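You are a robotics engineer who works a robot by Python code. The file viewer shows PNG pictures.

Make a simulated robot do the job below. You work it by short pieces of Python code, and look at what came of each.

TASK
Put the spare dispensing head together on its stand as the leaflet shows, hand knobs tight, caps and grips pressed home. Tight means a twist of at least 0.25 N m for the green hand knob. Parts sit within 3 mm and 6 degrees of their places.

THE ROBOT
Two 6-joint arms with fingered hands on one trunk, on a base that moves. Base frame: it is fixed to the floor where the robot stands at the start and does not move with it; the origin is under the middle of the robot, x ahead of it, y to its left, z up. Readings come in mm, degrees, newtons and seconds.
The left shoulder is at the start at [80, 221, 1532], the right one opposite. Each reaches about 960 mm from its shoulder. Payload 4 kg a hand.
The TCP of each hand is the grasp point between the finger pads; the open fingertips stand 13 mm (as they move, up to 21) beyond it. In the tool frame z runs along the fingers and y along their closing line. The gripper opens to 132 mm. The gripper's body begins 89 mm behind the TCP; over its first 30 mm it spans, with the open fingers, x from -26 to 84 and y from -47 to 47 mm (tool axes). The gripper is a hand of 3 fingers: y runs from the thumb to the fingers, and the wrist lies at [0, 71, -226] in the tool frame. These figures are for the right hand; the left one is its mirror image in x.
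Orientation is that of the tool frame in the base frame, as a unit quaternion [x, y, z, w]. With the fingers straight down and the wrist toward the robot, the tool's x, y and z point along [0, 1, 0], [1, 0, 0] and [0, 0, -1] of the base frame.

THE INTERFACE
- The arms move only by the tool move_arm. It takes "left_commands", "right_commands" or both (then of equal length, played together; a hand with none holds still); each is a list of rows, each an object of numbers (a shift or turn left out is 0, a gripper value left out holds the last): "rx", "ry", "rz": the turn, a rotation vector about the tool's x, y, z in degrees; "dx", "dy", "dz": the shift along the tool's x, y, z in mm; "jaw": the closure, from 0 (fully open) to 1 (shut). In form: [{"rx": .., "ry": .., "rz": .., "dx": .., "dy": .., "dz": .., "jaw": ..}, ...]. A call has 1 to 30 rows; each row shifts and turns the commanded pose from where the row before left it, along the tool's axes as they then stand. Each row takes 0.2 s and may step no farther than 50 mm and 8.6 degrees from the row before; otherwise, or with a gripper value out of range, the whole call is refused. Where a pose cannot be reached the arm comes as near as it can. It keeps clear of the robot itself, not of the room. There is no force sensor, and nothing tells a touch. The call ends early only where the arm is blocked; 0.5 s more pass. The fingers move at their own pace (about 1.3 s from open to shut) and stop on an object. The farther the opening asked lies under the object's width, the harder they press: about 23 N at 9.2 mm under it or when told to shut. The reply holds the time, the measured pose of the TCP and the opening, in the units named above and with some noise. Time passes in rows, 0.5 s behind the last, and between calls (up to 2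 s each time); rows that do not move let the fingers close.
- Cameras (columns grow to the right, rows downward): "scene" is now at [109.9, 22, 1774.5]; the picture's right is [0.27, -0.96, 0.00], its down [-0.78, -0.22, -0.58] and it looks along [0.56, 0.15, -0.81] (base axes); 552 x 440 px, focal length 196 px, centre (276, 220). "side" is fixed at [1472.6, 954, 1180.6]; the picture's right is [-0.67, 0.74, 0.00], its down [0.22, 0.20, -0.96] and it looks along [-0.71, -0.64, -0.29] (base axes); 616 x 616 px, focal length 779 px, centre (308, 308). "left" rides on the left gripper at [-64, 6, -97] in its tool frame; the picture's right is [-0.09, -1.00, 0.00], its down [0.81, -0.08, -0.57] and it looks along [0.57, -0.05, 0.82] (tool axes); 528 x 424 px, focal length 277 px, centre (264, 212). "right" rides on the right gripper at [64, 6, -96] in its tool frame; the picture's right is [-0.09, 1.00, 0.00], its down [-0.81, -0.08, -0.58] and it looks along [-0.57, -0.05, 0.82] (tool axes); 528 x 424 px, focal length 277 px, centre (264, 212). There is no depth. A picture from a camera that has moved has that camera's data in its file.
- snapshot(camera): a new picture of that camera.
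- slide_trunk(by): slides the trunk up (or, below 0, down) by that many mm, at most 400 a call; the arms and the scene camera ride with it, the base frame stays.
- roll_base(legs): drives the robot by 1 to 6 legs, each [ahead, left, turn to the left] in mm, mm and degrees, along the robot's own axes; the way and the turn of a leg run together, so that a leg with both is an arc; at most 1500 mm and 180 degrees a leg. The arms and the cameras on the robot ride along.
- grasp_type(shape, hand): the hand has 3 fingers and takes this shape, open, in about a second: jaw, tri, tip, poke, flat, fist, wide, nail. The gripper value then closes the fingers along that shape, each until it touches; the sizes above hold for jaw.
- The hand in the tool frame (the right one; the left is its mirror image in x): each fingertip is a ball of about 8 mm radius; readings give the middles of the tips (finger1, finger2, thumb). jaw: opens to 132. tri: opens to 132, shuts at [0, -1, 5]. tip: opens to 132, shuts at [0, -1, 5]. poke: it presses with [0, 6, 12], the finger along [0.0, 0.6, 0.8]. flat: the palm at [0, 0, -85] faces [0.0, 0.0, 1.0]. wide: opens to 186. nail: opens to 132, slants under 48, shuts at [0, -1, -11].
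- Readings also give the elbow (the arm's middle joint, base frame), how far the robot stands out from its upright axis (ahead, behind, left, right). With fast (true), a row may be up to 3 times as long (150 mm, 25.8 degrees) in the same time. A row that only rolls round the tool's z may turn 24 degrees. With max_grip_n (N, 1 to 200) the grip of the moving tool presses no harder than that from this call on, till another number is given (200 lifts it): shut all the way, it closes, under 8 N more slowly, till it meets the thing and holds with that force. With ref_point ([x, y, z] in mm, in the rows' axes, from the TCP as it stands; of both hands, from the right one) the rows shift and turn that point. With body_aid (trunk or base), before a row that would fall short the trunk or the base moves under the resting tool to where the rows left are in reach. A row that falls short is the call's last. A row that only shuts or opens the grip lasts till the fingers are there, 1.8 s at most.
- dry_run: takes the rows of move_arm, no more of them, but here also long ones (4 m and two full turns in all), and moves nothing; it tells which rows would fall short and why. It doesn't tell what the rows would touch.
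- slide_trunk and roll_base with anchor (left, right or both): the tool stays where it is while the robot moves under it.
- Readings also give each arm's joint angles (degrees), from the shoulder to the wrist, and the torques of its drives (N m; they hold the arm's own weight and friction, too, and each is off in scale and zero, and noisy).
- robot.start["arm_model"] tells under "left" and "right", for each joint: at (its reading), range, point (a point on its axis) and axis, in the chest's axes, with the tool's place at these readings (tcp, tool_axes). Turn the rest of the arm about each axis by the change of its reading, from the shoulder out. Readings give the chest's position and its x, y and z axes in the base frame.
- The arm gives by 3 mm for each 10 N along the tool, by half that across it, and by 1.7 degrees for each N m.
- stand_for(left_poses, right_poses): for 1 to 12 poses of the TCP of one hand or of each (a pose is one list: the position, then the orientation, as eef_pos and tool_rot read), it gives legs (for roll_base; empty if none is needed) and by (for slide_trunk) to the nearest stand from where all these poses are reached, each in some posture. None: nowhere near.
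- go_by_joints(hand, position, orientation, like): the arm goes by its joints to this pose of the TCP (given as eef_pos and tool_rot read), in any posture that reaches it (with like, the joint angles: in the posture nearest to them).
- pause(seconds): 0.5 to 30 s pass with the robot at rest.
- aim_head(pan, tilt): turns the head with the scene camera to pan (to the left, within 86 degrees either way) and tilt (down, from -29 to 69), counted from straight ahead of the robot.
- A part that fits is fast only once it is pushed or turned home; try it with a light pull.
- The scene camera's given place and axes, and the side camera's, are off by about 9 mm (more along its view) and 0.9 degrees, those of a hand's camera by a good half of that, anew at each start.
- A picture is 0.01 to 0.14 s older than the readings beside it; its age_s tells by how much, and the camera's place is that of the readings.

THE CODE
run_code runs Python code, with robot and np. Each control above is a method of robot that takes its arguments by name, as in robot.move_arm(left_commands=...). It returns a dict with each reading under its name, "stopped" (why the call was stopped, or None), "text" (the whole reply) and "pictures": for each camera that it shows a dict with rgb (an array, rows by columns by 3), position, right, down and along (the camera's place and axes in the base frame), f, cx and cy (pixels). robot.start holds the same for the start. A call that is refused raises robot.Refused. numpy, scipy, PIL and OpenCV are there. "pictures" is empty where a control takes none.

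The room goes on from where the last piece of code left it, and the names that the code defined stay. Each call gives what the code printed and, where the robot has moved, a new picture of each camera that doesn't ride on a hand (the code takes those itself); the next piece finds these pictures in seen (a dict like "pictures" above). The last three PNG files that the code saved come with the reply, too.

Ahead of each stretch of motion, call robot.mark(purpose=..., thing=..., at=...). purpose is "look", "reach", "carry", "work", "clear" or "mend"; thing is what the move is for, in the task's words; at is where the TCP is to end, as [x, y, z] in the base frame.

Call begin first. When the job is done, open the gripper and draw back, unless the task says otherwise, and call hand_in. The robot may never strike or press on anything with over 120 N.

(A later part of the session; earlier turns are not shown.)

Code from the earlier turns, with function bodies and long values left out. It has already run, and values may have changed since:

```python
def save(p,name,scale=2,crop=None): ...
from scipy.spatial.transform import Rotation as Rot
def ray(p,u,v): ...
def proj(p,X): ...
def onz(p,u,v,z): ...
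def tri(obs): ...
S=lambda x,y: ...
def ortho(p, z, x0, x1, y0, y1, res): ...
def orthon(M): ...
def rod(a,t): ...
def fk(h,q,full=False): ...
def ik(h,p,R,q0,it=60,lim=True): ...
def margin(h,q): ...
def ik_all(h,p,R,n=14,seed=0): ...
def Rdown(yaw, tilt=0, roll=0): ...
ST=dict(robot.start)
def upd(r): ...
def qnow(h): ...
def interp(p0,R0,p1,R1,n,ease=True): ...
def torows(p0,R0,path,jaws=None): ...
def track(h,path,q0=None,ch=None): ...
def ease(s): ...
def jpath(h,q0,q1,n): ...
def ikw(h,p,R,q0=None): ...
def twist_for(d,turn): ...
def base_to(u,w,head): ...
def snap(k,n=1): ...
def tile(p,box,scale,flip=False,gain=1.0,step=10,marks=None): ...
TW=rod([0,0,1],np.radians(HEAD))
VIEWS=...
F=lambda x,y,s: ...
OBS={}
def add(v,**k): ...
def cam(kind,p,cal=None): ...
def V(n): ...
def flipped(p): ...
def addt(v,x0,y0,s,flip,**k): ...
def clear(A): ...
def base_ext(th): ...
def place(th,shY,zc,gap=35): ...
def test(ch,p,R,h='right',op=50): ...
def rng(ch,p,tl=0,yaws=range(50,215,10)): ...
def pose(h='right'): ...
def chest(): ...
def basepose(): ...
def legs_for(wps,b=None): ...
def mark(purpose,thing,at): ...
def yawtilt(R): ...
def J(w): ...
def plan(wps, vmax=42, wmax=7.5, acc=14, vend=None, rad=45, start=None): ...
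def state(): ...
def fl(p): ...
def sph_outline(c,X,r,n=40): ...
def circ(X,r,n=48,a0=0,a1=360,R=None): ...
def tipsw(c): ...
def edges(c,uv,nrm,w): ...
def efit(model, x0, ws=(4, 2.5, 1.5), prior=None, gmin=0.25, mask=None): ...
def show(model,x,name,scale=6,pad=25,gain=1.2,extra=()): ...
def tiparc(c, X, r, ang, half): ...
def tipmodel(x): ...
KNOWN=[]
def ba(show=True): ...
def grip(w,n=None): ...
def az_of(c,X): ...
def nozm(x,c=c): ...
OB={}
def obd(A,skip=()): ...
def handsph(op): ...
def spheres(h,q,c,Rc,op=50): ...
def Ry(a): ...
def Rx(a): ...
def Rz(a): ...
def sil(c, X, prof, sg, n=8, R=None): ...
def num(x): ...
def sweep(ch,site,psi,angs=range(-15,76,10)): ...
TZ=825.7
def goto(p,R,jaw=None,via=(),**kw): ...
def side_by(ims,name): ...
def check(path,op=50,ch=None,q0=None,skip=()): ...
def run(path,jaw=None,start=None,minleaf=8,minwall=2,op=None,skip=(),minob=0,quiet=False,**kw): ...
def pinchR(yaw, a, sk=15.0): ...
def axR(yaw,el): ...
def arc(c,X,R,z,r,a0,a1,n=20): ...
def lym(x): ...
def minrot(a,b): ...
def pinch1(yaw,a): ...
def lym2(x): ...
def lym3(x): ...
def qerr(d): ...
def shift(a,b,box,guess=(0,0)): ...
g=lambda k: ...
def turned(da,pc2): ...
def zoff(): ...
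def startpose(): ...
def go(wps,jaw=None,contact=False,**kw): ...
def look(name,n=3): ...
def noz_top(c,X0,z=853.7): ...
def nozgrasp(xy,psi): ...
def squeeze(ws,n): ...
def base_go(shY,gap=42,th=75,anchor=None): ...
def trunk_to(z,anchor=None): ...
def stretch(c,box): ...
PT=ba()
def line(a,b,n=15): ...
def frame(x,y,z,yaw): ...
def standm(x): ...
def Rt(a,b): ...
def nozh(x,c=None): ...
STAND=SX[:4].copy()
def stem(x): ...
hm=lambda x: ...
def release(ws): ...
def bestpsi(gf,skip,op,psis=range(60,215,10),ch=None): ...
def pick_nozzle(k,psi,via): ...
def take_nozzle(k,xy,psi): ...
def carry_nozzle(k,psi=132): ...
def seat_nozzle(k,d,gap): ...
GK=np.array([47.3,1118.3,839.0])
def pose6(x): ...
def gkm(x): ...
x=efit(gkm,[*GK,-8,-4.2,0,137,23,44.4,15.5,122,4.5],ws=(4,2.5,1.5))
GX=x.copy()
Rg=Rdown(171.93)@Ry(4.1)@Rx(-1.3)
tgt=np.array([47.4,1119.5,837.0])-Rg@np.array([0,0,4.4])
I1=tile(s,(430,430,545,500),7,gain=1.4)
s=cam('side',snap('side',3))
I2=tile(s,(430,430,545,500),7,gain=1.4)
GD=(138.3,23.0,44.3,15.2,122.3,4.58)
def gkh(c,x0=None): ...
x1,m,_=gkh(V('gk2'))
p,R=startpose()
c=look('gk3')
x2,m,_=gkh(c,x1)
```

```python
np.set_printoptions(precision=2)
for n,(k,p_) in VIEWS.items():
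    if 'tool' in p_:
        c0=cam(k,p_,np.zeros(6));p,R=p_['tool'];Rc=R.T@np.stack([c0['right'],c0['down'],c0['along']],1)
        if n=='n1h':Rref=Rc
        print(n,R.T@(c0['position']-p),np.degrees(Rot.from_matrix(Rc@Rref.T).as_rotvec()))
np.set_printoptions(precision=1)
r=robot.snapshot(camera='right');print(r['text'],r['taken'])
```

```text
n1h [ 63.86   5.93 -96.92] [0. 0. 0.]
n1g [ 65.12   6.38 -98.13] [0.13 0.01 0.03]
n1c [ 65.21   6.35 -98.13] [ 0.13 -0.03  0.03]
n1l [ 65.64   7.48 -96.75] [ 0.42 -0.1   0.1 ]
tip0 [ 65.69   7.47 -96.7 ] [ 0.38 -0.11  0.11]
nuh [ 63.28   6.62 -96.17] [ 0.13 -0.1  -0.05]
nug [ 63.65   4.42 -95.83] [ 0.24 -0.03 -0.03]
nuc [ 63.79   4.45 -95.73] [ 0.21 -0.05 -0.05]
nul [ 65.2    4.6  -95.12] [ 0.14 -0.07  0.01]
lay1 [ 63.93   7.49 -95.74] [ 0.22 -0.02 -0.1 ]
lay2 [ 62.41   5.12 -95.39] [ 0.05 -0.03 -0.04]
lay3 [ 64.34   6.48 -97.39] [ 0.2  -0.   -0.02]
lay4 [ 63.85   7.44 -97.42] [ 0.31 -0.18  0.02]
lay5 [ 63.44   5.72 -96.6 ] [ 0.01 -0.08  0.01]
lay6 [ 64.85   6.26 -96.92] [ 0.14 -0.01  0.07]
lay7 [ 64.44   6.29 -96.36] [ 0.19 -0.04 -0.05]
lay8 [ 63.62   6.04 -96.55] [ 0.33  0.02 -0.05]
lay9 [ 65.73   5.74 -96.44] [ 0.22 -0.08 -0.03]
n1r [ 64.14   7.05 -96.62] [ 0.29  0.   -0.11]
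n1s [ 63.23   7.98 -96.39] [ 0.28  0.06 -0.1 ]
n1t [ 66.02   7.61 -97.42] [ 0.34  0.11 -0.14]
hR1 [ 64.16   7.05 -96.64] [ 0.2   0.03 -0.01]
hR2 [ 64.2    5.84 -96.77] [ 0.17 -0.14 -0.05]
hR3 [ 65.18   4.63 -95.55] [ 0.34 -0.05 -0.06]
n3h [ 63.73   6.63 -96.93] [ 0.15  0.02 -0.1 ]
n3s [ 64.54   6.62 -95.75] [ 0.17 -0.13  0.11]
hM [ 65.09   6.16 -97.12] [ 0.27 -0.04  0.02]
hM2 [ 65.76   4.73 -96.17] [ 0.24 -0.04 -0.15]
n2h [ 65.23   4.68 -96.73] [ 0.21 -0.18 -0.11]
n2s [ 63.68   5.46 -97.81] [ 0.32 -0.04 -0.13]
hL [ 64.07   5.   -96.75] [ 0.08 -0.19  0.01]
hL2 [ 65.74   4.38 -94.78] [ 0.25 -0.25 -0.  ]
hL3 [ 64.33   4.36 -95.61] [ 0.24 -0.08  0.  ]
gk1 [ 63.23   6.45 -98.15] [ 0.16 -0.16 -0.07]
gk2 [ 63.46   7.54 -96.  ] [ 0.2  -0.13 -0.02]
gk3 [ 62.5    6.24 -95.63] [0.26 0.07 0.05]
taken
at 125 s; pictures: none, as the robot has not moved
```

```python
Ms=[];Mr=[]
for n,(k,p_) in VIEWS.items():
    if 'tool' in p_:
        c0=cam(k,p_,np.zeros(6));p,R=p_['tool'];Ms.append(R.T@(c0['position']-p));Mr.append(R.T@np.stack([c0['right'],c0['down'],c0['along']],1))
MP=np.mean(Ms,0);MR=Rot.from_matrix(np.array(Mr)).mean().as_matrix();print(MP.round(2).tolist())
def tool_from_cam(p_):
    c0=cam('right',p_,np.zeros(6));R=np.stack([c0['right'],c0['down'],c0['along']],1)@MR.T;return c0['position']-R@MP,R
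def blend(A,B,w):
    return A[0]*(1-w)+B[0]*w,A[1]@Rot.from_rotvec(w*Rot.from_matrix(A[1].T@B[1]).as_rotvec()).as_matrix()
def put_cam(p_,T):
    Rc=TW@T[1]@MR;p_.update(position=TW@(T[0]+T[1]@MP),right=Rc[:,0],down=Rc[:,1],along=Rc[:,2],tool=T)
tl=np.array([[12,31.9,5],[-12,31.9,5],[0,-32.8,4]])
for n,(k,p_) in VIEWS.items():
    if 'tool' in p_:put_cam(p_,blend(p_['tool'],tool_from_cam(p_),0.5))
p,R=VIEWS['n1h'][1]['tool']
KNOWN=[(k[0],k[1],p+R@t,k[3],k[4]) for k,t in zip(KNOWN,list(tl)+list(tl))]
EST={'T':None}
def sensed():
    p_=robot.snapshot(camera='right')['pictures']['right'];return blend(pose(),tool_from_cam(p_),0.5)
def startpose():
    if EST['T'] is None:EST['T']=sensed()
    return EST['T'][0].copy(),EST['T'][1].copy()
def go(wps,jaw=None,contact=False,**kw):
    pk={k:kw.pop(k) for k in list(kw) if k in('vmax','wmax','acc','vend','rad')}
    st=startpose();path=plan([(np.array(p,float),R) for p,R in wps],start=st,**pk)
    if callable(jaw):jaw=jaw(len(path))
    r=run(path,jaw,start=st,**kw);S_=sensed();go.last=path[-1];go.sensed=S_
    L=np.linalg.norm(path[-1][0]-st[0])
    EST['T']=S_ if r['stopped'] else (path[-1] if contact else blend(path[-1],S_,0.6 if L<100 else 0.75))
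    print('sensed - aim',S_[0]-path[-1][0]);return r
def look(name,n=3):
    p_=snap('right',n);put_cam(p_,startpose());p_['tips']=np.array(ST['right_fingertips']);VIEWS[name]=('right',p_);return V(name)
_bg,_tt=base_go,trunk_to
def base_go(*a,**k):r=_bg(*a,**k);EST['T']=None;return r
def trunk_to(*a,**k):r=_tt(*a,**k);EST['T']=None;return r
# more tie points from the close views
for v,k in(('n3h','n3'),('n2h','n2')):
    x,_=noz_top(V(v),PT[k]);OBS[(v,k)]=proj(V(v),np.r_[x,853.7])
OBS[('gk1','gkL')]=proj(c:=cam('right',VIEWS['gk1'][1]),pose6(GX)((0,GX[10],0)))*0+np.array(F(634.5,275.5,2.5));OBS[('gk1','gkLB')]=np.array(F(699,241,2.5));OBS[('gk1','gkLF')]=np.array(F(563,253,2.5));OBS[('gk1','gkM')]=np.array(F(674,608,2.5))
addt('hR3',120,150,2.8,True,sRt=(826,525),tBR=(903,503),tFR=(809,763))
PT=ba();print({k:PT[k] for k in['hR','hM','hL','sRt','tBR','tFR','gkL','gkM','gkLB','gkLF','n2','n3','n1']})
for v in('gk2','gk3'):x,m,_=gkh(V(v));print(x.round(2).tolist(),efit.info)
```

```text
[64.34, 6.07, -96.53]
left [-3.43, 2.92, 6.39, 0.4, 0.13, 0.12]
right [1.23, -3.55, -2.57, -0.08, 0.1, 0.03]
side [-2.54, 1.02, 0.46, 0.42, -0.23, 0.37]
rms 0.25 [(('Ar', 'sRt'), [-0.5, 1.9])] known [ 0.1 -0.4  0.2 -0.  -1.  -0.  -0.7  0.3 -1.   0.1  0.2 -0.5]
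{'hR': array([428.3, 507.8, 876.5]), 'hM': array([429.8, 551.9, 876.6]), 'hL': array([431.2, 596.3, 876.6]), 'sRt': array([426.2, 430.2, 905.9]), 'tBR': array([450. , 411.8, 875.9]), 'tFR': array([402. , 413.4, 876.2]), 'gkL': array([  64.4, 1238.9,  830.6]), 'gkM': array([  47.4, 1118.6,  839.3]), 'gkLB': array([  89.1, 1250.8,  829.2]), 'gkLF': array([  44.1, 1257.5,  829.4]), 'n2': array([ 328.4, 1077.7,  854.1]), 'n3': array([ 312.2, 1011.9,  854.3]), 'n1': array([ 235.8, 1267. ,  854.1])}
[0.5, 0.64, 2.63, 2.0, -0.36, 0.37] n 221/221 med 0.15
[0.53, 0.65, 2.7, 2.55, -0.48, 0.38] n 221/221 med 0.23
at 125 s; pictures: none, as the robot has not moved
```

```python
xg,m,TT=gkh(V('gk3'));BG=np.array([[0,-1,0],[-1,0,0],[0,0,-1.]])
def tool_for(o,Rg,x):   # tool pose that puts a held thing (pose x in the tool) at o,Rg
    R=Rg@(Rot.from_rotvec(np.radians(x[3:6])).as_matrix()@BG).T;return np.array(o,float)-R@x[:3],R
Rst=Rz(STAND[3]);pS,RS=tool_for(STAND[:3]+[0,0,45],Rst,xg);print(pS,yawtilt(RS))
OB.pop('gask');p,R=startpose()
go([(p+[0,0,125],RS),((395,1090,990),RS)],rad=70,acc=10,vmax=38)
def sweep_base(shY,zc=None):
    c0,Rc=chest();c1,R1=place(75,shY,c0[2] if zc is None else zc,42);q=qnow('right');m=[]
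    for t in np.linspace(0,1,12):
        A=spheres('right',q,c0+(c1-c0)*t,Rc,ST['right_width']);m.append((*clear(A),min(obd(A).values())))
    return np.min(m,0)
print(sweep_base(440,1570))
c=look('gk4');x2,m,_=gkh(c,xg);print(x2.round(2).tolist(),efit.info)
```

```text
[429.9 553.  924. ] (np.float64(178.73630483830735), np.float64(-2.5571580786796333), np.float64(-0.4117788758685896))
{'n': 16, 'err': 0.0, 'margin': 27, 'wall': 49, 'leaf': 195, 'q': array([  39.,   33.,   58.,  -25.,  -62., -137.]), 'near': {}}
tcp [ 396.3 1093.4  989.9] yaw/tilt/roll [179.1  -2.5  -0.6] w 44.6 tips [[11.6, 30.0, 4.4], [-11.7, 30.7, 5.0], [0.0, -30.2, 3.2]] err [ 1.3  3.4 -0.1] [-0.1 -0.   0.3]
sensed - aim [1.4 3.3 0.1]
[ 47.3  73.4 108.3]
[0.34, 0.47, 3.49, 1.97, -0.72, 0.33] n 221/221 med 0.21
at 129 s; pictures: scene, side
```

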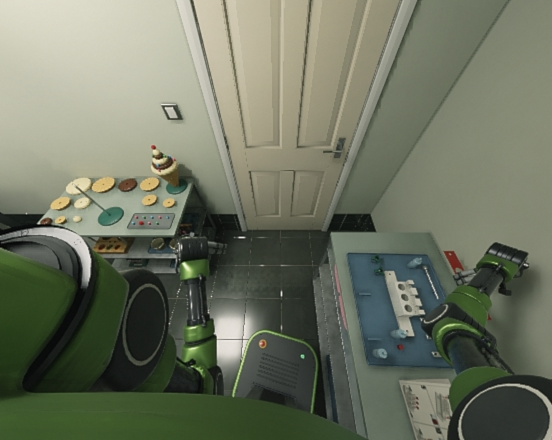

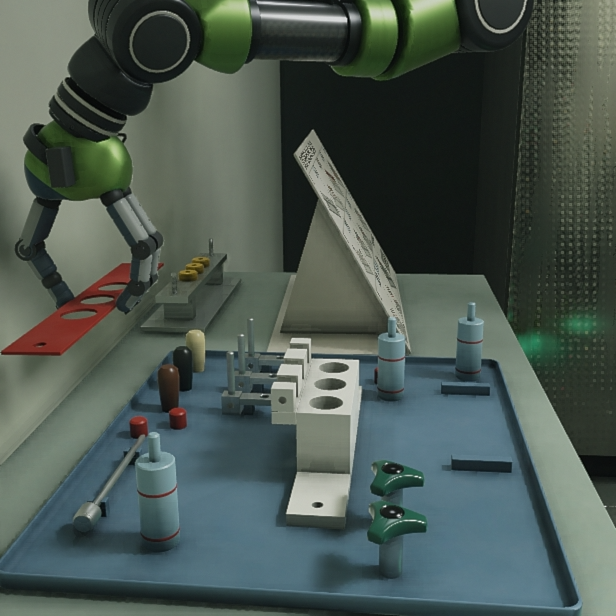

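```python
trunk_to(1570);base_go(440)
c=look('gk5');x2,m,_=gkh(c,xg);print(x2.round(2).tolist(),efit.info)
pS,RS=tool_for(STAND[:3]+[0,0,42],Rst,x2)
go([(pS+[-8,40,35],RS),(pS,RS)],rad=30,vend=8,acc=10)
c=look('gk6',5);x3,m,TT=gkh(c,x2);print(x3.round(2).tolist(),efit.info)
s=cam('side',snap('side',5));save(c['rgb'][::-1,::-1],'a.png',2.5);tile(s,(140,215,250,305),9,gain=1.5).save('b.png')
```

```text
trunk 1571.7 None tcp [ 395.6 1092.9 1017.5] yaw/tilt/roll [179.1  -2.5  -0.6] w 44.6 tips [[11.6, 30.0, 4.4], [-11.7, 30.7, 5.0], [0.0, -30.2, 3.2]]
base [-377.4  418.6   75.2] None tcp [ 386.5  777.2 1019.2] yaw/tilt/roll [179.2  -2.5  -0.6] w 44.6 tips [[11.6, 30.0, 4.4], [-11.7, 30.7, 5.0], [0.0, -30.2, 3.2]]
[0.39, 0.48, 3.33, 1.67, -0.73, 0.31] n 221/221 med 0.25
{'n': 10, 'err': 0.0, 'margin': 13, 'wall': 7, 'leaf': 46, 'q': array([  62.,   25.,   55.,  -14.,  -44., -159.]), 'near': {}}
tcp [430.3 553.  921.5] yaw/tilt/roll [178.8  -1.6  -0.9] w 44.6 tips [[11.6, 30.0, 4.4], [-11.7, 30.7, 5.0], [0.0, -30.2, 3.2]] err [ 0.6  0.2 -0.2] [-0.2 -0.   0.1]
sensed - aim [ 0.5  1.2 -0.3]
[0.3, 0.46, 3.38, 1.77, -0.69, 0.34] n 221/221 med 0.21
at 136 s; pictures: scene, side, a.png, b.png
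```

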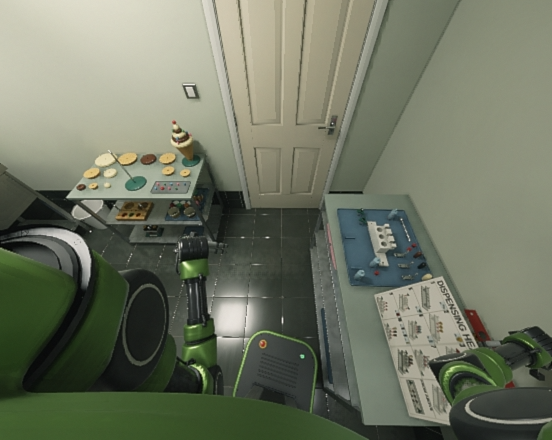

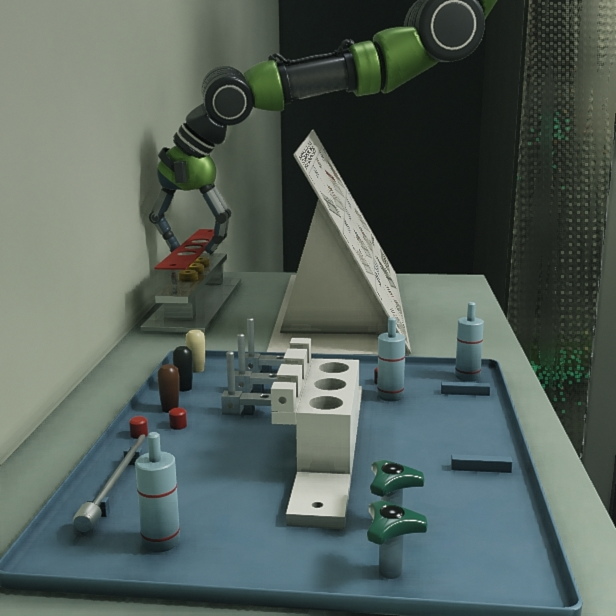

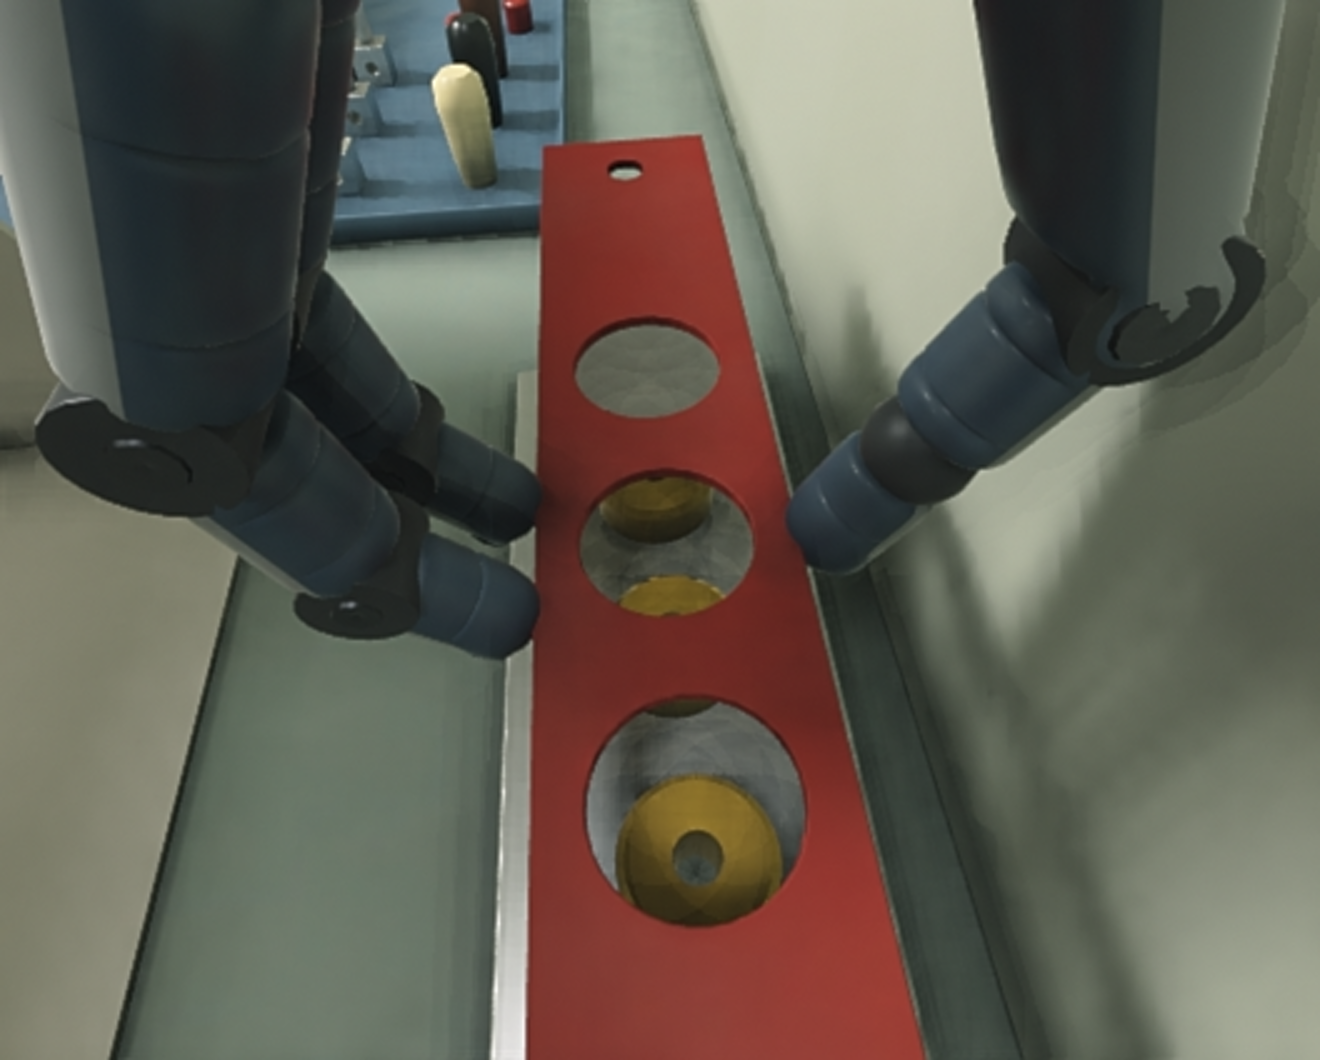

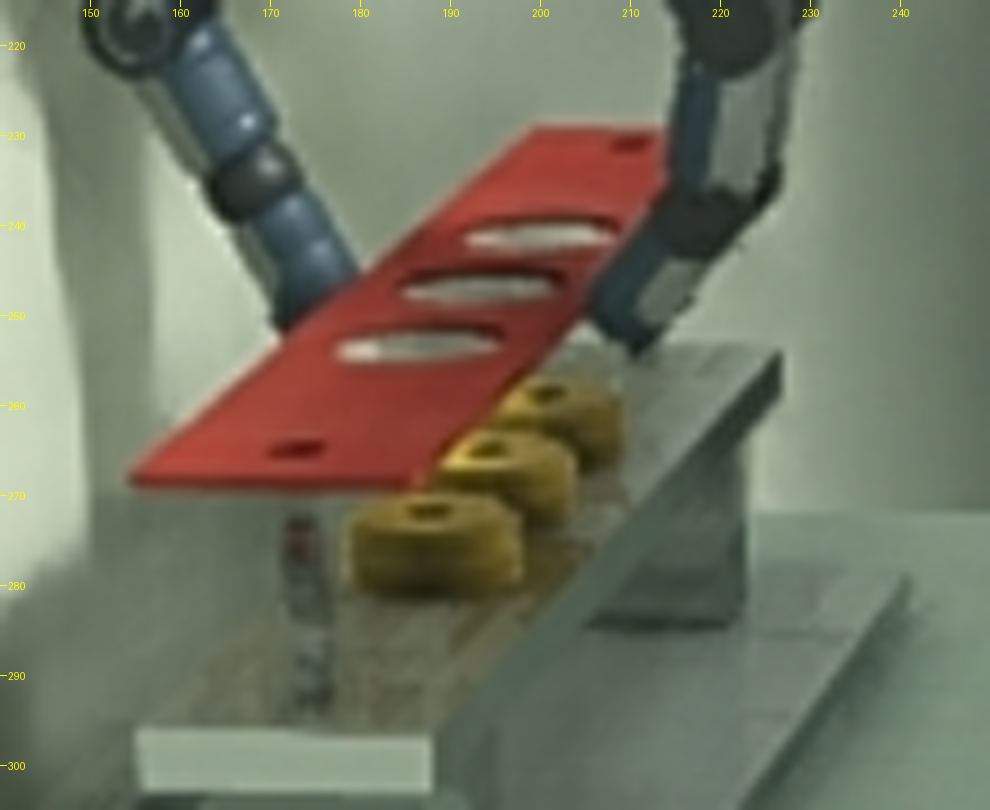

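```python
cS=V('S');vR1,vR3,vL3,vL=V('hR1'),V('hR3'),V('hL3'),V('hL')
def standm2(x):
    T=frame(*x[:4]);hl,hw,so,sh,sr=x[4:9];N=x[9:15].reshape(3,2)
    M=[]
    for k in(vR1,vR3):M+=[(k,T(line((hw,-hl+2,0),(hw,-60,0),25))),(k,T(line((-hw,-hl+6,0),(-hw,-40,0),25))),(k,T(line((hw-2,-hl,0),(-hw+3,-hl,0)))),(k,T(circ((0,-so,sh),sr,20)))]
    M+=[(vL3,T(line((-hw,-50,0),(-hw,70,0),30))),(vL,T(line((hw,-60,0),(hw,5,0),25))),(vL,T(line((-hw,-50,0),(-hw,40,0),25))),(vL,T(circ((0,44.4,0),10.3,20,150,330)))]
    for k,js in((vL3,(0,1,2)),(vL,(0,1)),(vR3,(0,))):
        for j in js:M+=[(k,T(circ((N[j,0],(j-1)*44.4+N[j,1],12),4.36,16)))]
    M+=[(cS,T(circ((0,j*44.4,0),10.2,16))) for j in(-1,0,1)]+[(cS,T(line((hw-2,hl,0),(-hw+3,hl,0)))),(cS,T(line((-hw,-hl+3,0),(-hw,hl,0),30)))]
    return M
x=efit(standm2,np.r_[STAND,139.9,24.15,122.1,30,2.95,np.zeros(6)],ws=(3,2,1.5));print(x.round(2).tolist(),efit.info)
STAND=x[:4].copy();TS=frame(*STAND);NZ=x[9:].reshape(3,2);SO=x[6]
sm=lambda y:[(cS,sil(cS,TS((y[i],sg*SO,0)),((8,y[2]),(24,y[2])),g_)) for i,sg in((0,1),(1,-1)) for g_ in(-1,1)]
SS=efit(sm,[0,0,4],ws=(2,1.2));print('studs in side cam, offsets and radius',SS.round(2).tolist(),efit.info)
c=V('gk6');o,Rg=TT(x3)
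def sloc(c,js=(0,)):
    m=lambda y:[(c,TS(circ((NZ[0,0]+y[0],-44.4+NZ[0,1]+y[1],12),4.36,20)))]
    y=efit(m,[0,0],ws=(4,2));return y,m
y,m2=sloc(c);print('stand shift seen by hand cam',y,efit.info)
Rs=Rz(STAND[3])
for sg in(1,-1):print('hole',sg,'hand cam: hole - stud',Rs.T@(o+Rg@[0,sg*GD[4],0]-TS((y[0],sg*SO+y[1],30))))
def gs(z):
    Rg2=Rz(z[2])@Rx(z[3])@Rg;T=lambda P:np.asarray(P,float)@Rg2.T+o+[z[0],0,z[1]];hl,hw,pitch,br,so,sr=GD
    return [(s,T(line((hw,20,0),(hw,hl-3,0),30))),(s,T(line((hw,-hl+3,0),(hw,-25,0),30))),(s,T(line((-hw,25,0),(-hw,hl-3,0),30))),(s,T(circ((0,so,0),sr,16))),(s,T(circ((0,-so,0),sr,16))),(s,T(line((hw-2,-hl,0),(-2,-hl,0))))]
z=efit(gs,[0,0,0,0],ws=(2,1.2));print(z.round(2).tolist(),efit.info)
for sg,i in((1,0),(-1,1)):print('hole',sg,'side cam: hole - stud',Rs.T@(o+[z[0],0,z[1]]+Rz(z[2])@Rx(z[3])@Rg@[0,sg*GD[4],0]-TS((SS[i],sg*SO,30))))
show(gs,z,'a.png',scale=7,pad=10,extra=m2(y)+[(s,P) for _,P in sm(SS)],gain=1.4)
```

```text
[429.9, 551.0, 875.92, -1.6, 138.64, 24.41, 120.9, 29.71, 2.98, 0.68, 1.49, 0.67, 0.47, -0.53, 0.62] n 448/459 med 0.23
studs in side cam, offsets and radius [-0.23, 0.22, 3.72] n 32/32 med 0.15
stand shift seen by hand cam [-0.6 -1.4] n 20/20 med 0.22
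hole 1 hand cam: hole - stud [-0.   5.2 11.8]
hole -1 hand cam: hole - stud [ 0.2  2.4 12.6]
[-1.14, 1.47, 0.4, -0.19] n 137/137 med 0.22
hole 1 side cam: hole - stud [-2.4  3.7 12.9]
hole -1 side cam: hole - stud [-0.9  1.  14.5]
at 136 s; pictures: a.png
```

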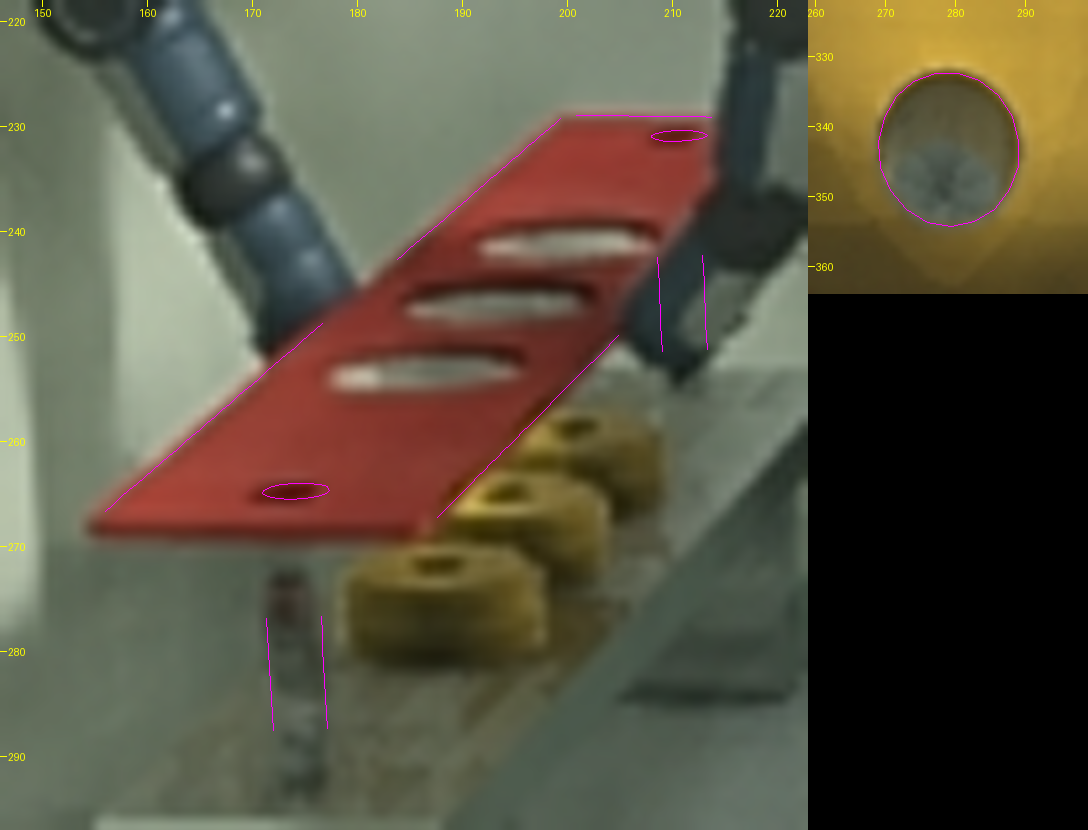

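```python
STAND[1]=552.1;STAND[0]=429.9;TS=frame(*STAND);SO=122.1
def darkcent(c,uv,hw,hh,ch=0):
    im=c['rgb'][...,ch].astype(float);u,v=uv
    for it in range(4):
        ys,xs=np.mgrid[int(v-hh-1):int(v+hh+2),int(u-hw-1):int(u+hw+2)];sub=im[ys,xs];w=(((xs+.5-u)/hw)**2+((ys+.5-v)/hh)**2<1)
        bg=np.percentile(sub[w],85);d=np.clip(bg-sub,0,None)**1.5*w;u,v=((xs+.5)*d).sum()/d.sum(),((ys+.5)*d).sum()/d.sum()
    return np.array([u,v])
s=cam('side',snap('side',10))
for sg,uv,i in((1,(173.1,264.8),0),(-1,(209.8,230.9),1)):
    q=darkcent(s,uv,4.5 if sg>0 else 3.8,1.9 if sg>0 else 1.5);o_,d_=ray(s,*q);Yh=TS((0,sg*SO+2.4,0))[1];X=o_+d_*(Yh-o_[1])/d_[1]
    st=TS((SS[i],sg*120.9-1.1,30));o2,d2=ray(s,*proj(s,st));Xs=o2+d2*(TS((0,sg*SO,0))[1]-o2[1])/d2[1]
    print(sg,q.round(2).tolist(),'hole',X,'stud',Xs,'diff',X-Xs)
```

```text
1 [173.38, 265.0] hole [431.7 676.6 918.7] stud [432.4 674.2 906.5] diff [-0.7  2.4 12.2]
-1 [210.51, 230.88] hole [425.9 432.4 920.8] stud [426.7 430.  905.9] diff [-0.8  2.4 14.9]
at 136 s; pictures: none, as the robot has not moved
```

```python
p,R=startpose();d=np.array([0.5,-2.4,0])
go([(p+d+[0,0,-5],R),(p+d+[0,0,-17],R)],vmax=4,rad=3,quiet=True)
c=look('gk7',5);x4,m,TT=gkh(c,x3);print(x3.round(2).tolist(),x4.round(2).tolist(),efit.info)
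s=cam('side',snap('side',5));side_by([tile(fl(c),(190,40,390,424),2.2),tile(s,(140,215,250,305),9,gain=1.5)],'a.png')
```

```text
tcp [430.  550.9 903.4] yaw/tilt/roll [178.8  -1.6  -0.9] w 44.4 tips [[11.6, 30.0, 4.4], [-12.1, 29.7, 5.0], [0.0, -30.2, 3.2]] err [-0.5 -0.5 -1.1] [-0. -0.  0.]
sensed - aim [-0.9 -0.1 -0.8]
[0.3, 0.46, 3.38, 1.77, -0.69, 0.34] [0.2, 0.45, 3.25, 1.86, -1.87, 0.41] n 221/221 med 0.21
at 137 s; pictures: scene, side, a.png
```

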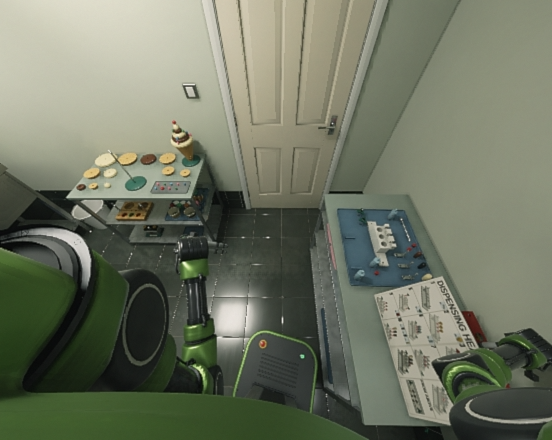

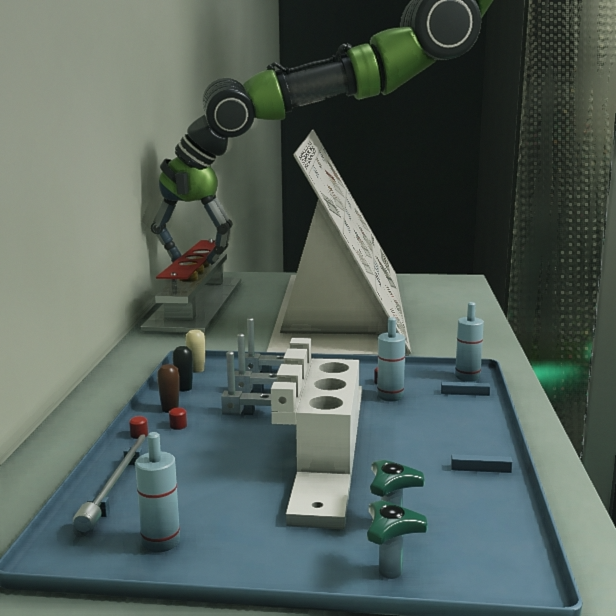

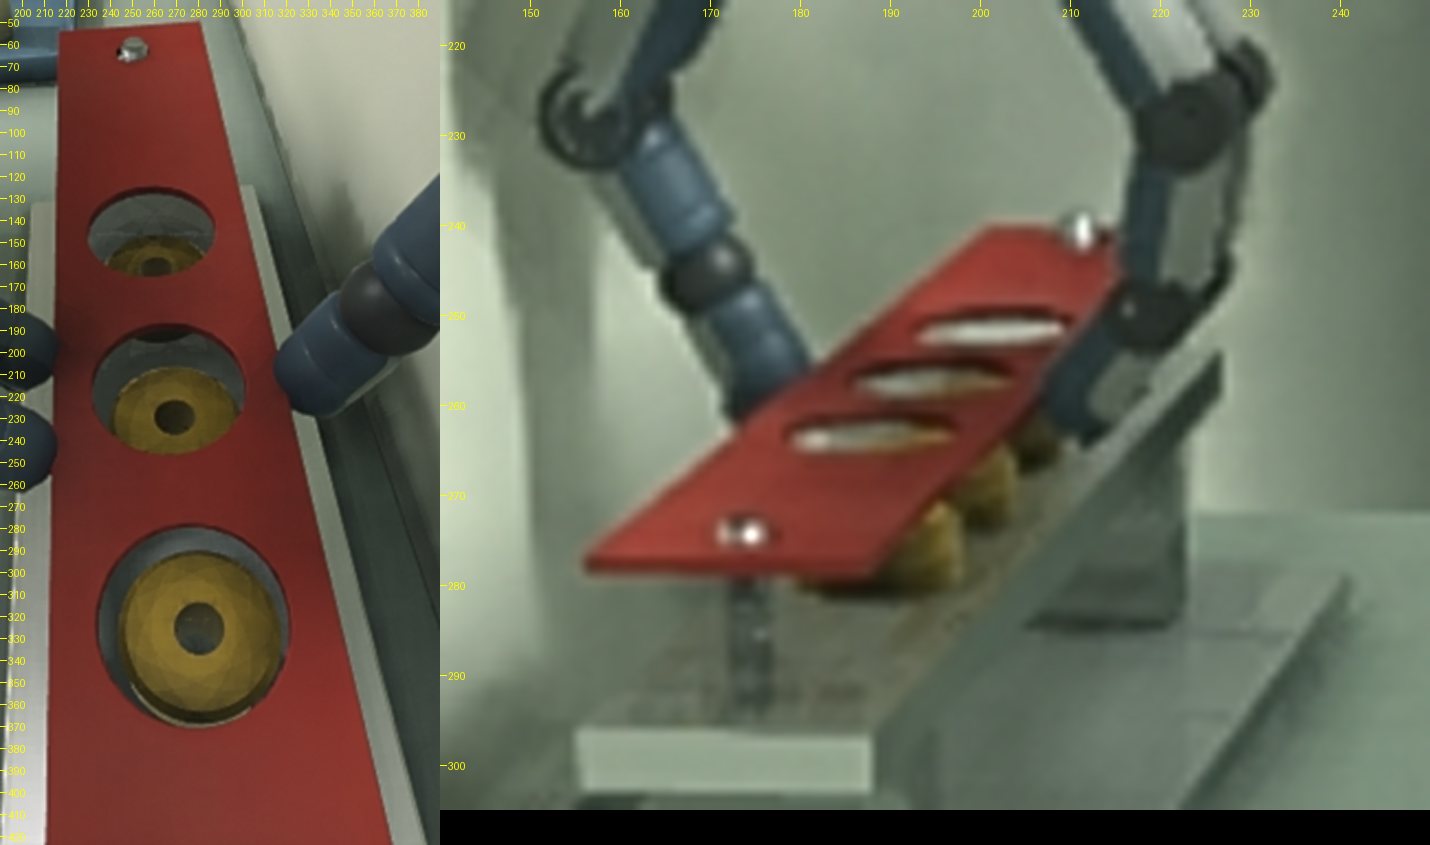

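```python
p,R=startpose();d=np.array([0.9,0,0])
go([(p+d+[0,0,-2],R),(p+d+[0,0,-17],R)],vmax=4,rad=2,quiet=True,minob=-2)
c=look('gk8',5);x5,m,TT=gkh(c,x4);print(x5.round(2).tolist(),efit.info)
s=cam('side',snap('side',5));side_by([tile(fl(c),(190,40,390,424),2.2),tile(s,(140,215,250,305),9,gain=1.5)],'a.png')
```

```text
tcp [431.4 551.5 887.2] yaw/tilt/roll [178.8  -1.6  -0.9] w 44.4 tips [[11.6, 30.0, 4.4], [-12.1, 29.7, 5.0], [0.0, -30.2, 3.2]] err [0.5 0.3 0.2] [-0. -0.  0.]
sensed - aim [0.5 0.4 0.3]
[0.3, 0.54, 2.95, 0.64, -1.2, 0.35] n 221/221 med 0.23
at 139 s; pictures: scene, side, a.png
```

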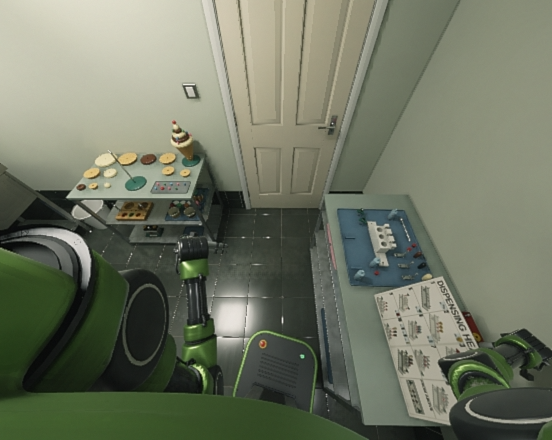

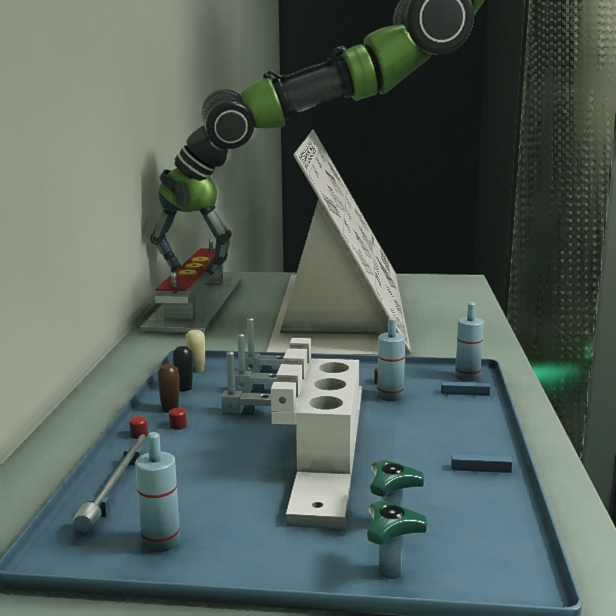

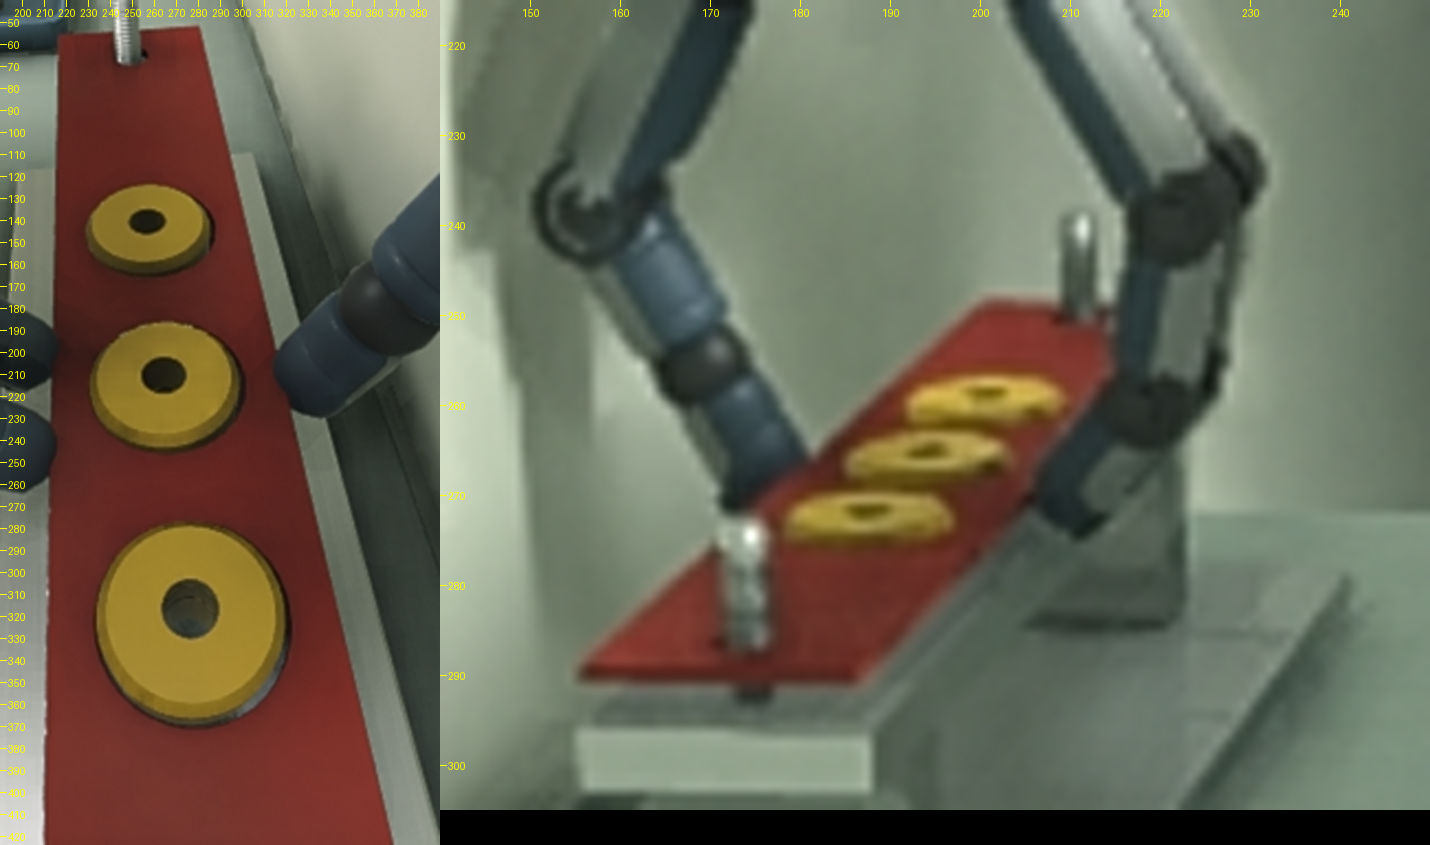

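```python
p,R=startpose()
go([(p+[-0.5,0,-3.2],R)],vmax=4,quiet=True,minob=-3)
mark('clear','gasket',p+[0,0,70]);release((47.5,50))
p,R=startpose();go([(p+[0,0,25],R),(p+[-12,10,75],R)],vmax=30,rad=20,minob=-3,minwall=0)
c=look('gk9',5);s=cam('side',snap('side',5));side_by([tile(fl(c),(150,100,400,424),2.6),tile(s,(140,215,250,305),9,gain=1.5)],'a.png')
```

```text
tcp [430.9 551.8 884.6] yaw/tilt/roll [178.8  -1.7  -1. ] w 44.4 tips [[11.6, 30.0, 4.4], [-12.1, 29.7, 5.0], [-0.2, -29.7, 3.9]] err [0.2 0.3 0.6] [-0.2  0.   0. ]
sensed - aim [0.1 0.5 0.8]
open: tcp [430.8 552.  884.7] yaw/tilt/roll [178.8  -1.6  -0.9] w 49.9 tips [[12.2, 32.5, 4.1], [-11.7, 32.6, 5.2], [0.3, -33.3, 3.5]]
{'n': 4, 'err': 0.0, 'margin': 12, 'wall': 4, 'leaf': 32, 'q': array([  61.,   21.,   67.,  -13.,  -52., -160.]), 'near': {'stand': 10.8, 'nM': 11.4}}
tcp [419.2 561.3 958.9] yaw/tilt/roll [178.8  -1.6  -1. ] w 50.2 tips [[11.9, 32.3, 5.5], [-11.7, 32.6, 5.2], [0.3, -33.3, 3.5]] err [ 0.5 -0.5 -0.6] [-0.2 -0.   0. ]
sensed - aim [ 0.9 -1.2 -0.7]
at 142 s; pictures: scene, side, a.png
```

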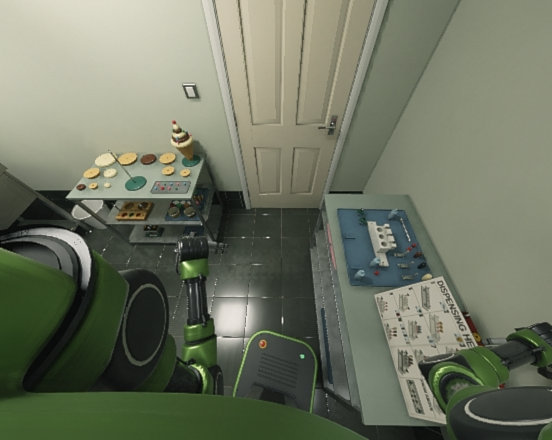

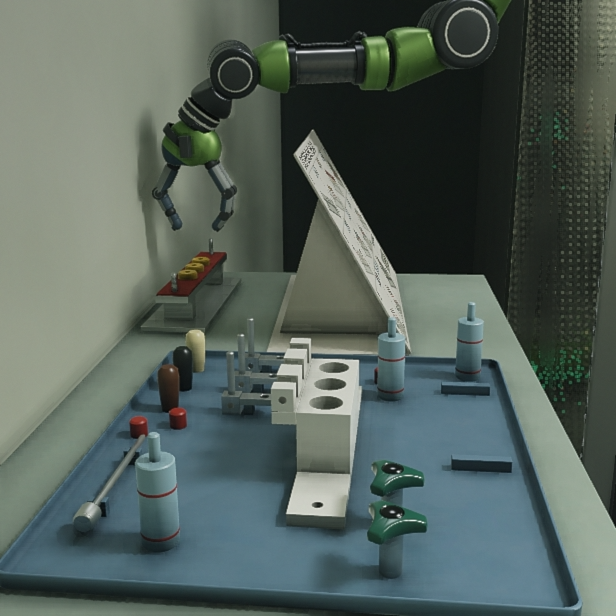

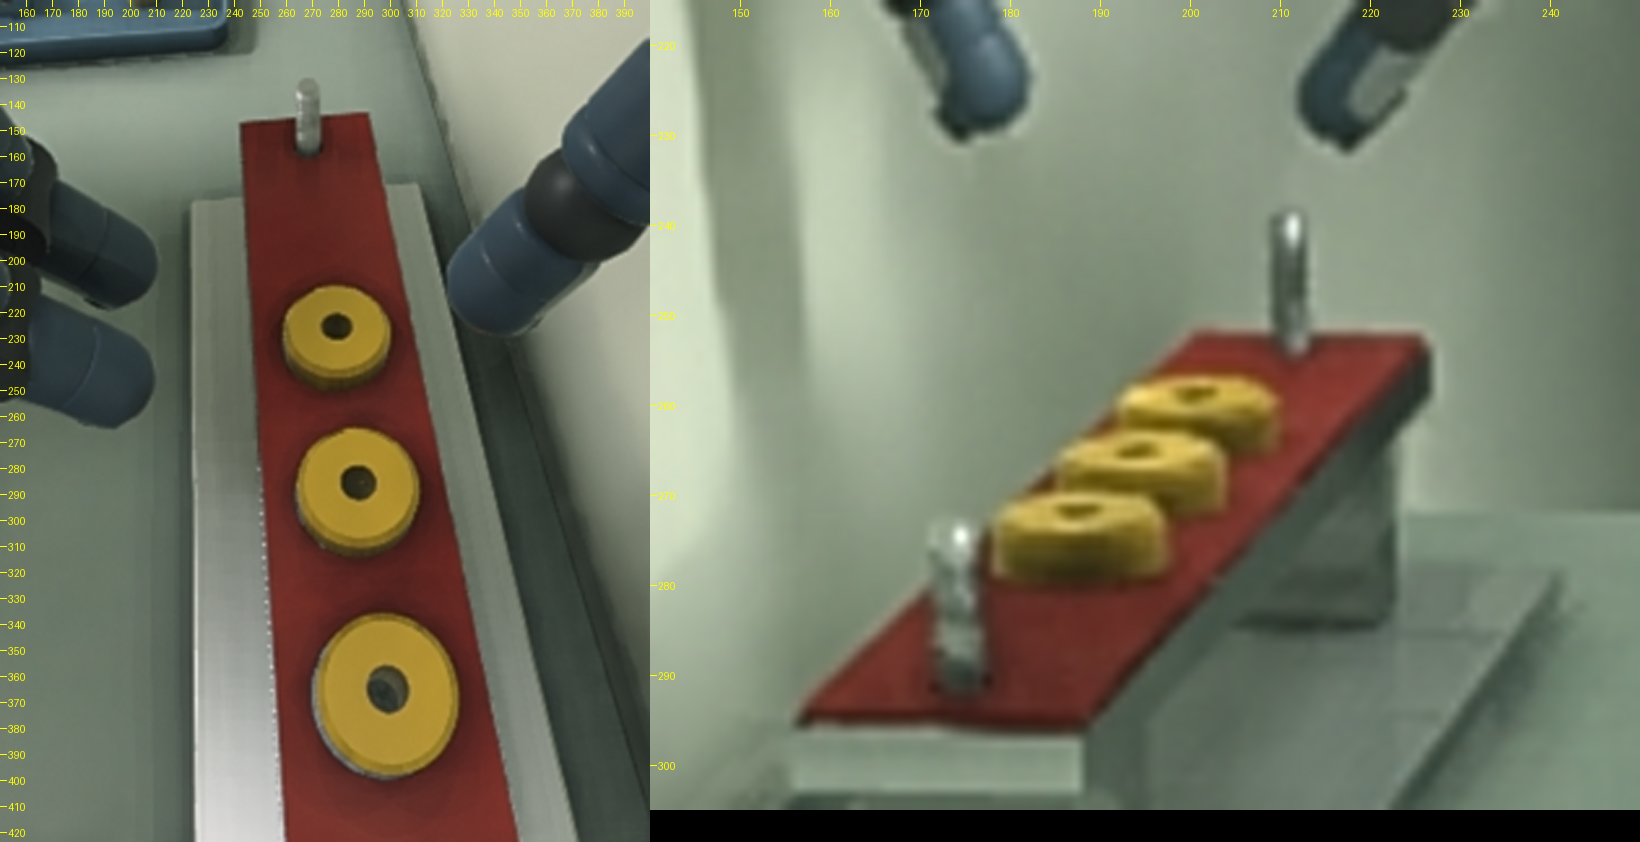

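```python
v9=V('gk9');s=cam('side',snap('side',8));SG=s
def m9(x):
    T=frame(x[0],x[1],STAND[2],x[2]);hl,hw=138.3,23.0
    return [(v9,T(line((g_*hw,-55,2),(g_*hw,hl-3,2),40))) for g_ in(1,)]+[(v9,T(circ((x[3],x[4]+SO,29.8),2.95,16)))]+[(v9,T(circ((x[5+2*j],(j-1)*44.3+x[6+2*j],12),4.36,16))) for j in range(3)]+[(v9,T(line((-hw+2,hl,2),(-8,hl,2),8))),(v9,T(line((8,hl,2),(hw-2,hl,2),8)))]
x=efit(m9,np.r_[STAND[:2],STAND[3],np.zeros(8)],prior=[9,9,9,2,2,2,2,2,2,2,2]);print(x.round(2).tolist(),efit.info);show(m9,x,'a.png',scale=3)
HELD={'S':None}
_sph=spheres
def spheres(h,q,c,Rc,op=50):
    A=_sph(h,q,c,Rc,op)
    if HELD['S'] is None:return A
    p,R=fk(h,q);Hs=HELD['S'];return np.vstack([A,np.c_[c+(p+Hs[:,:3]@R.T)@Rc.T,Hs[:,3]]])
BODY=np.array([187.4,1056.6,TZ+1.5]);BYAW=-2.2
def body_tool(o,yaw,a=-10):
    R=Rdown(90+yaw)@Ry(a);return np.array(o)+Rz(yaw)@[3,0,52]-R@np.array([0,0,4]),R
pB,RB=body_tool(BODY,BYAW);pP,RP=body_tool(STAND[:3]+[0,0,2],STAND[3]);print(pB,pP)
for zc in(1545,1570):
  for shY in(680,720,760,800):
    ch=place(75,shY,zc,42);s_=''
    for p_ in[pB,pB+[0,0,115],(380,1010,1000),(420,750,1010),pP+[0,0,45],pP]:
        t=test(ch,p_,RB,op=132);s_+='     --      |' if t is None else ' m%2d e%3d l%3d|'%(t[1],t[0][2],t[2][1])
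    print(zc,shY,s_)
```

```text
[429.25, 551.6, -1.57, 0.14, 0.41, 0.56, 0.58, 0.4, -0.07, 0.2, -0.45] n 120/120 med 0.13
[ 189.7 1056.5  883.1] [432.2 552.  933.9]
1545 680  m10 e 44 l188|     --      | m12 e 35 l188| m15 e 72 l 63| m25 e 67 l 71| m25 e 58 l 51|
1545 720  m 7 e 56 l188|     --      | m 9 e 49 l188| m17 e 74 l 63| m21 e 66 l 71| m21 e 56 l 52|
1545 760  m 6 e 65 l188|     --      | m 8 e 58 l188| m19 e 76 l 63| m17 e 63 l 73| m17 e 53 l 55|
1545 800  m 6 e 73 l188|     --      | m 8 e 65 l188| m22 e 77 l 63| m13 e 60 l 76| m13 e 49 l 59|
1570 680  m16 e 33 l188|     --      | m19 e 23 l188| m18 e 67 l 63| m25 e 62 l 76| m25 e 51 l 62|
1570 720  m12 e 49 l188|     --      | m13 e 42 l188| m20 e 70 l 63| m21 e 61 l 76| m21 e 49 l 64|
1570 760  m10 e 59 l188|     --      | m11 e 53 l188| m22 e 72 l 63| m17 e 58 l 76| m17 e 46 l 67|
1570 800  m10 e 67 l188|     --      | m11 e 60 l188| m25 e 73 l 63| m13 e 54 l 76| m13 e 41 l 72|
at 142 s; pictures: a.png
```

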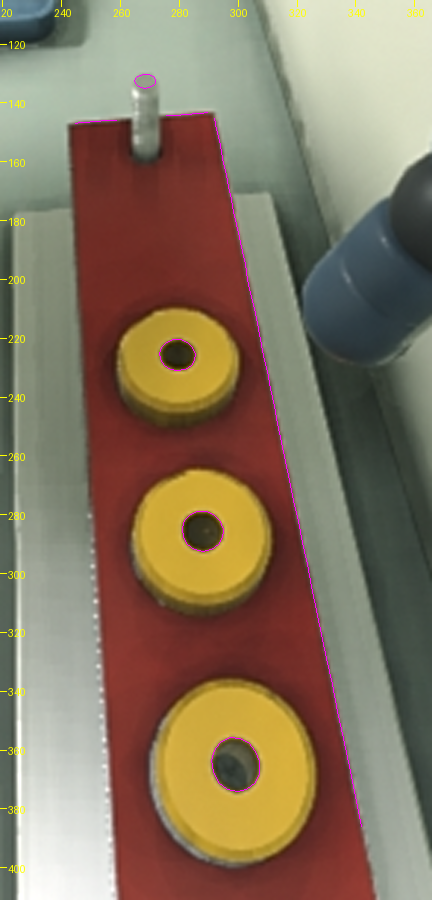

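```python
STAND[:2]=[429.7,551.9];TS=frame(*STAND)
def body_spheres(pT,RT,o,yaw):
    L=[(x,y,5,7) for x in(-18,18) for y in(-132,-100,100,132)]+[(x,y,z,12) for x in(-12,12) for y in(-56,-20,20,56) for z in(12,56)]+[(36,y,78,12) for y in(-56,0,56)]
    L=np.array(L,float);P=L[:,:3]@Rz(yaw).T+o;return np.c_[(P-pT)@RT,L[:,3]]
OB['stand'][0]=('b',429.7,551.9,24.2,139,-1.6,820,878)
for a in(-12,-18):
  pB,RB=body_tool(BODY,BYAW,a);pP,RP=body_tool(STAND[:3]+[0,0,2],STAND[3],a)
  for zc,shY in((1570,740),(1570,790),(1585,760)):
    ch=place(75,shY,zc,42);t=test(ch,pB,RB);HELD['S']=body_spheres(pB,RB,BODY,BYAW)
    wps=[(pB+[0,0,45],RB),(pB+[45,-5,105],Rz(8)@RB),((385,1000,1000),Rz(5)@RB),((425,760,1000),RP),(pP+[0,20,60],RP),(pP+[0,0,42],RP)]
    path=plan([(np.array(p,float),R) for p,R in wps],start=(pB,RB),rad=60,vmax=35,acc=8);print(a,zc,shY,check(path,132,ch,t[0],skip=('body',)));HELD['S']=None
```

```text
-12 1570 740 {'n': 25, 'err': 0.0, 'margin': 3, 'wall': 28, 'leaf': 61, 'q': array([ 88.,  26.,  62., -39., -72., -89.]), 'near': {'floor': 7.3, 'k2': 9.9}}
-12 1570 790 {'n': 25, 'err': 0.0, 'margin': 3, 'wall': 28, 'leaf': 61, 'q': array([ 93.,  28.,  58., -38., -68., -92.]), 'near': {'floor': 7.3, 'k2': 9.9}}
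-12 1585 760 {'n': 25, 'err': 0.0, 'margin': 5, 'wall': 28, 'leaf': 61, 'q': array([ 90.,  27.,  57., -40., -68., -89.]), 'near': {'floor': 7.3, 'k2': 9.9}}
-18 1570 740 {'n': 25, 'err': 0.0, 'margin': 5, 'wall': 28, 'leaf': 53, 'q': array([ 88.,  22.,  67., -39., -68., -87.]), 'near': {'floor': 7.3, 'k2': 9.9}}
-18 1570 790 {'n': 25, 'err': 0.0, 'margin': 5, 'wall': 28, 'leaf': 53, 'q': array([ 93.,  24.,  64., -38., -64., -90.]), 'near': {'floor': 7.3, 'k2': 9.9}}
-18 1585 760 {'n': 25, 'err': 0.0, 'margin': 7, 'wall': 28, 'leaf': 53, 'q': array([ 90.,  23.,  63., -39., -64., -86.]), 'near': {'floor': 7.3, 'k2': 9.9}}
at 142 s; pictures: none, as the robot has not moved
```

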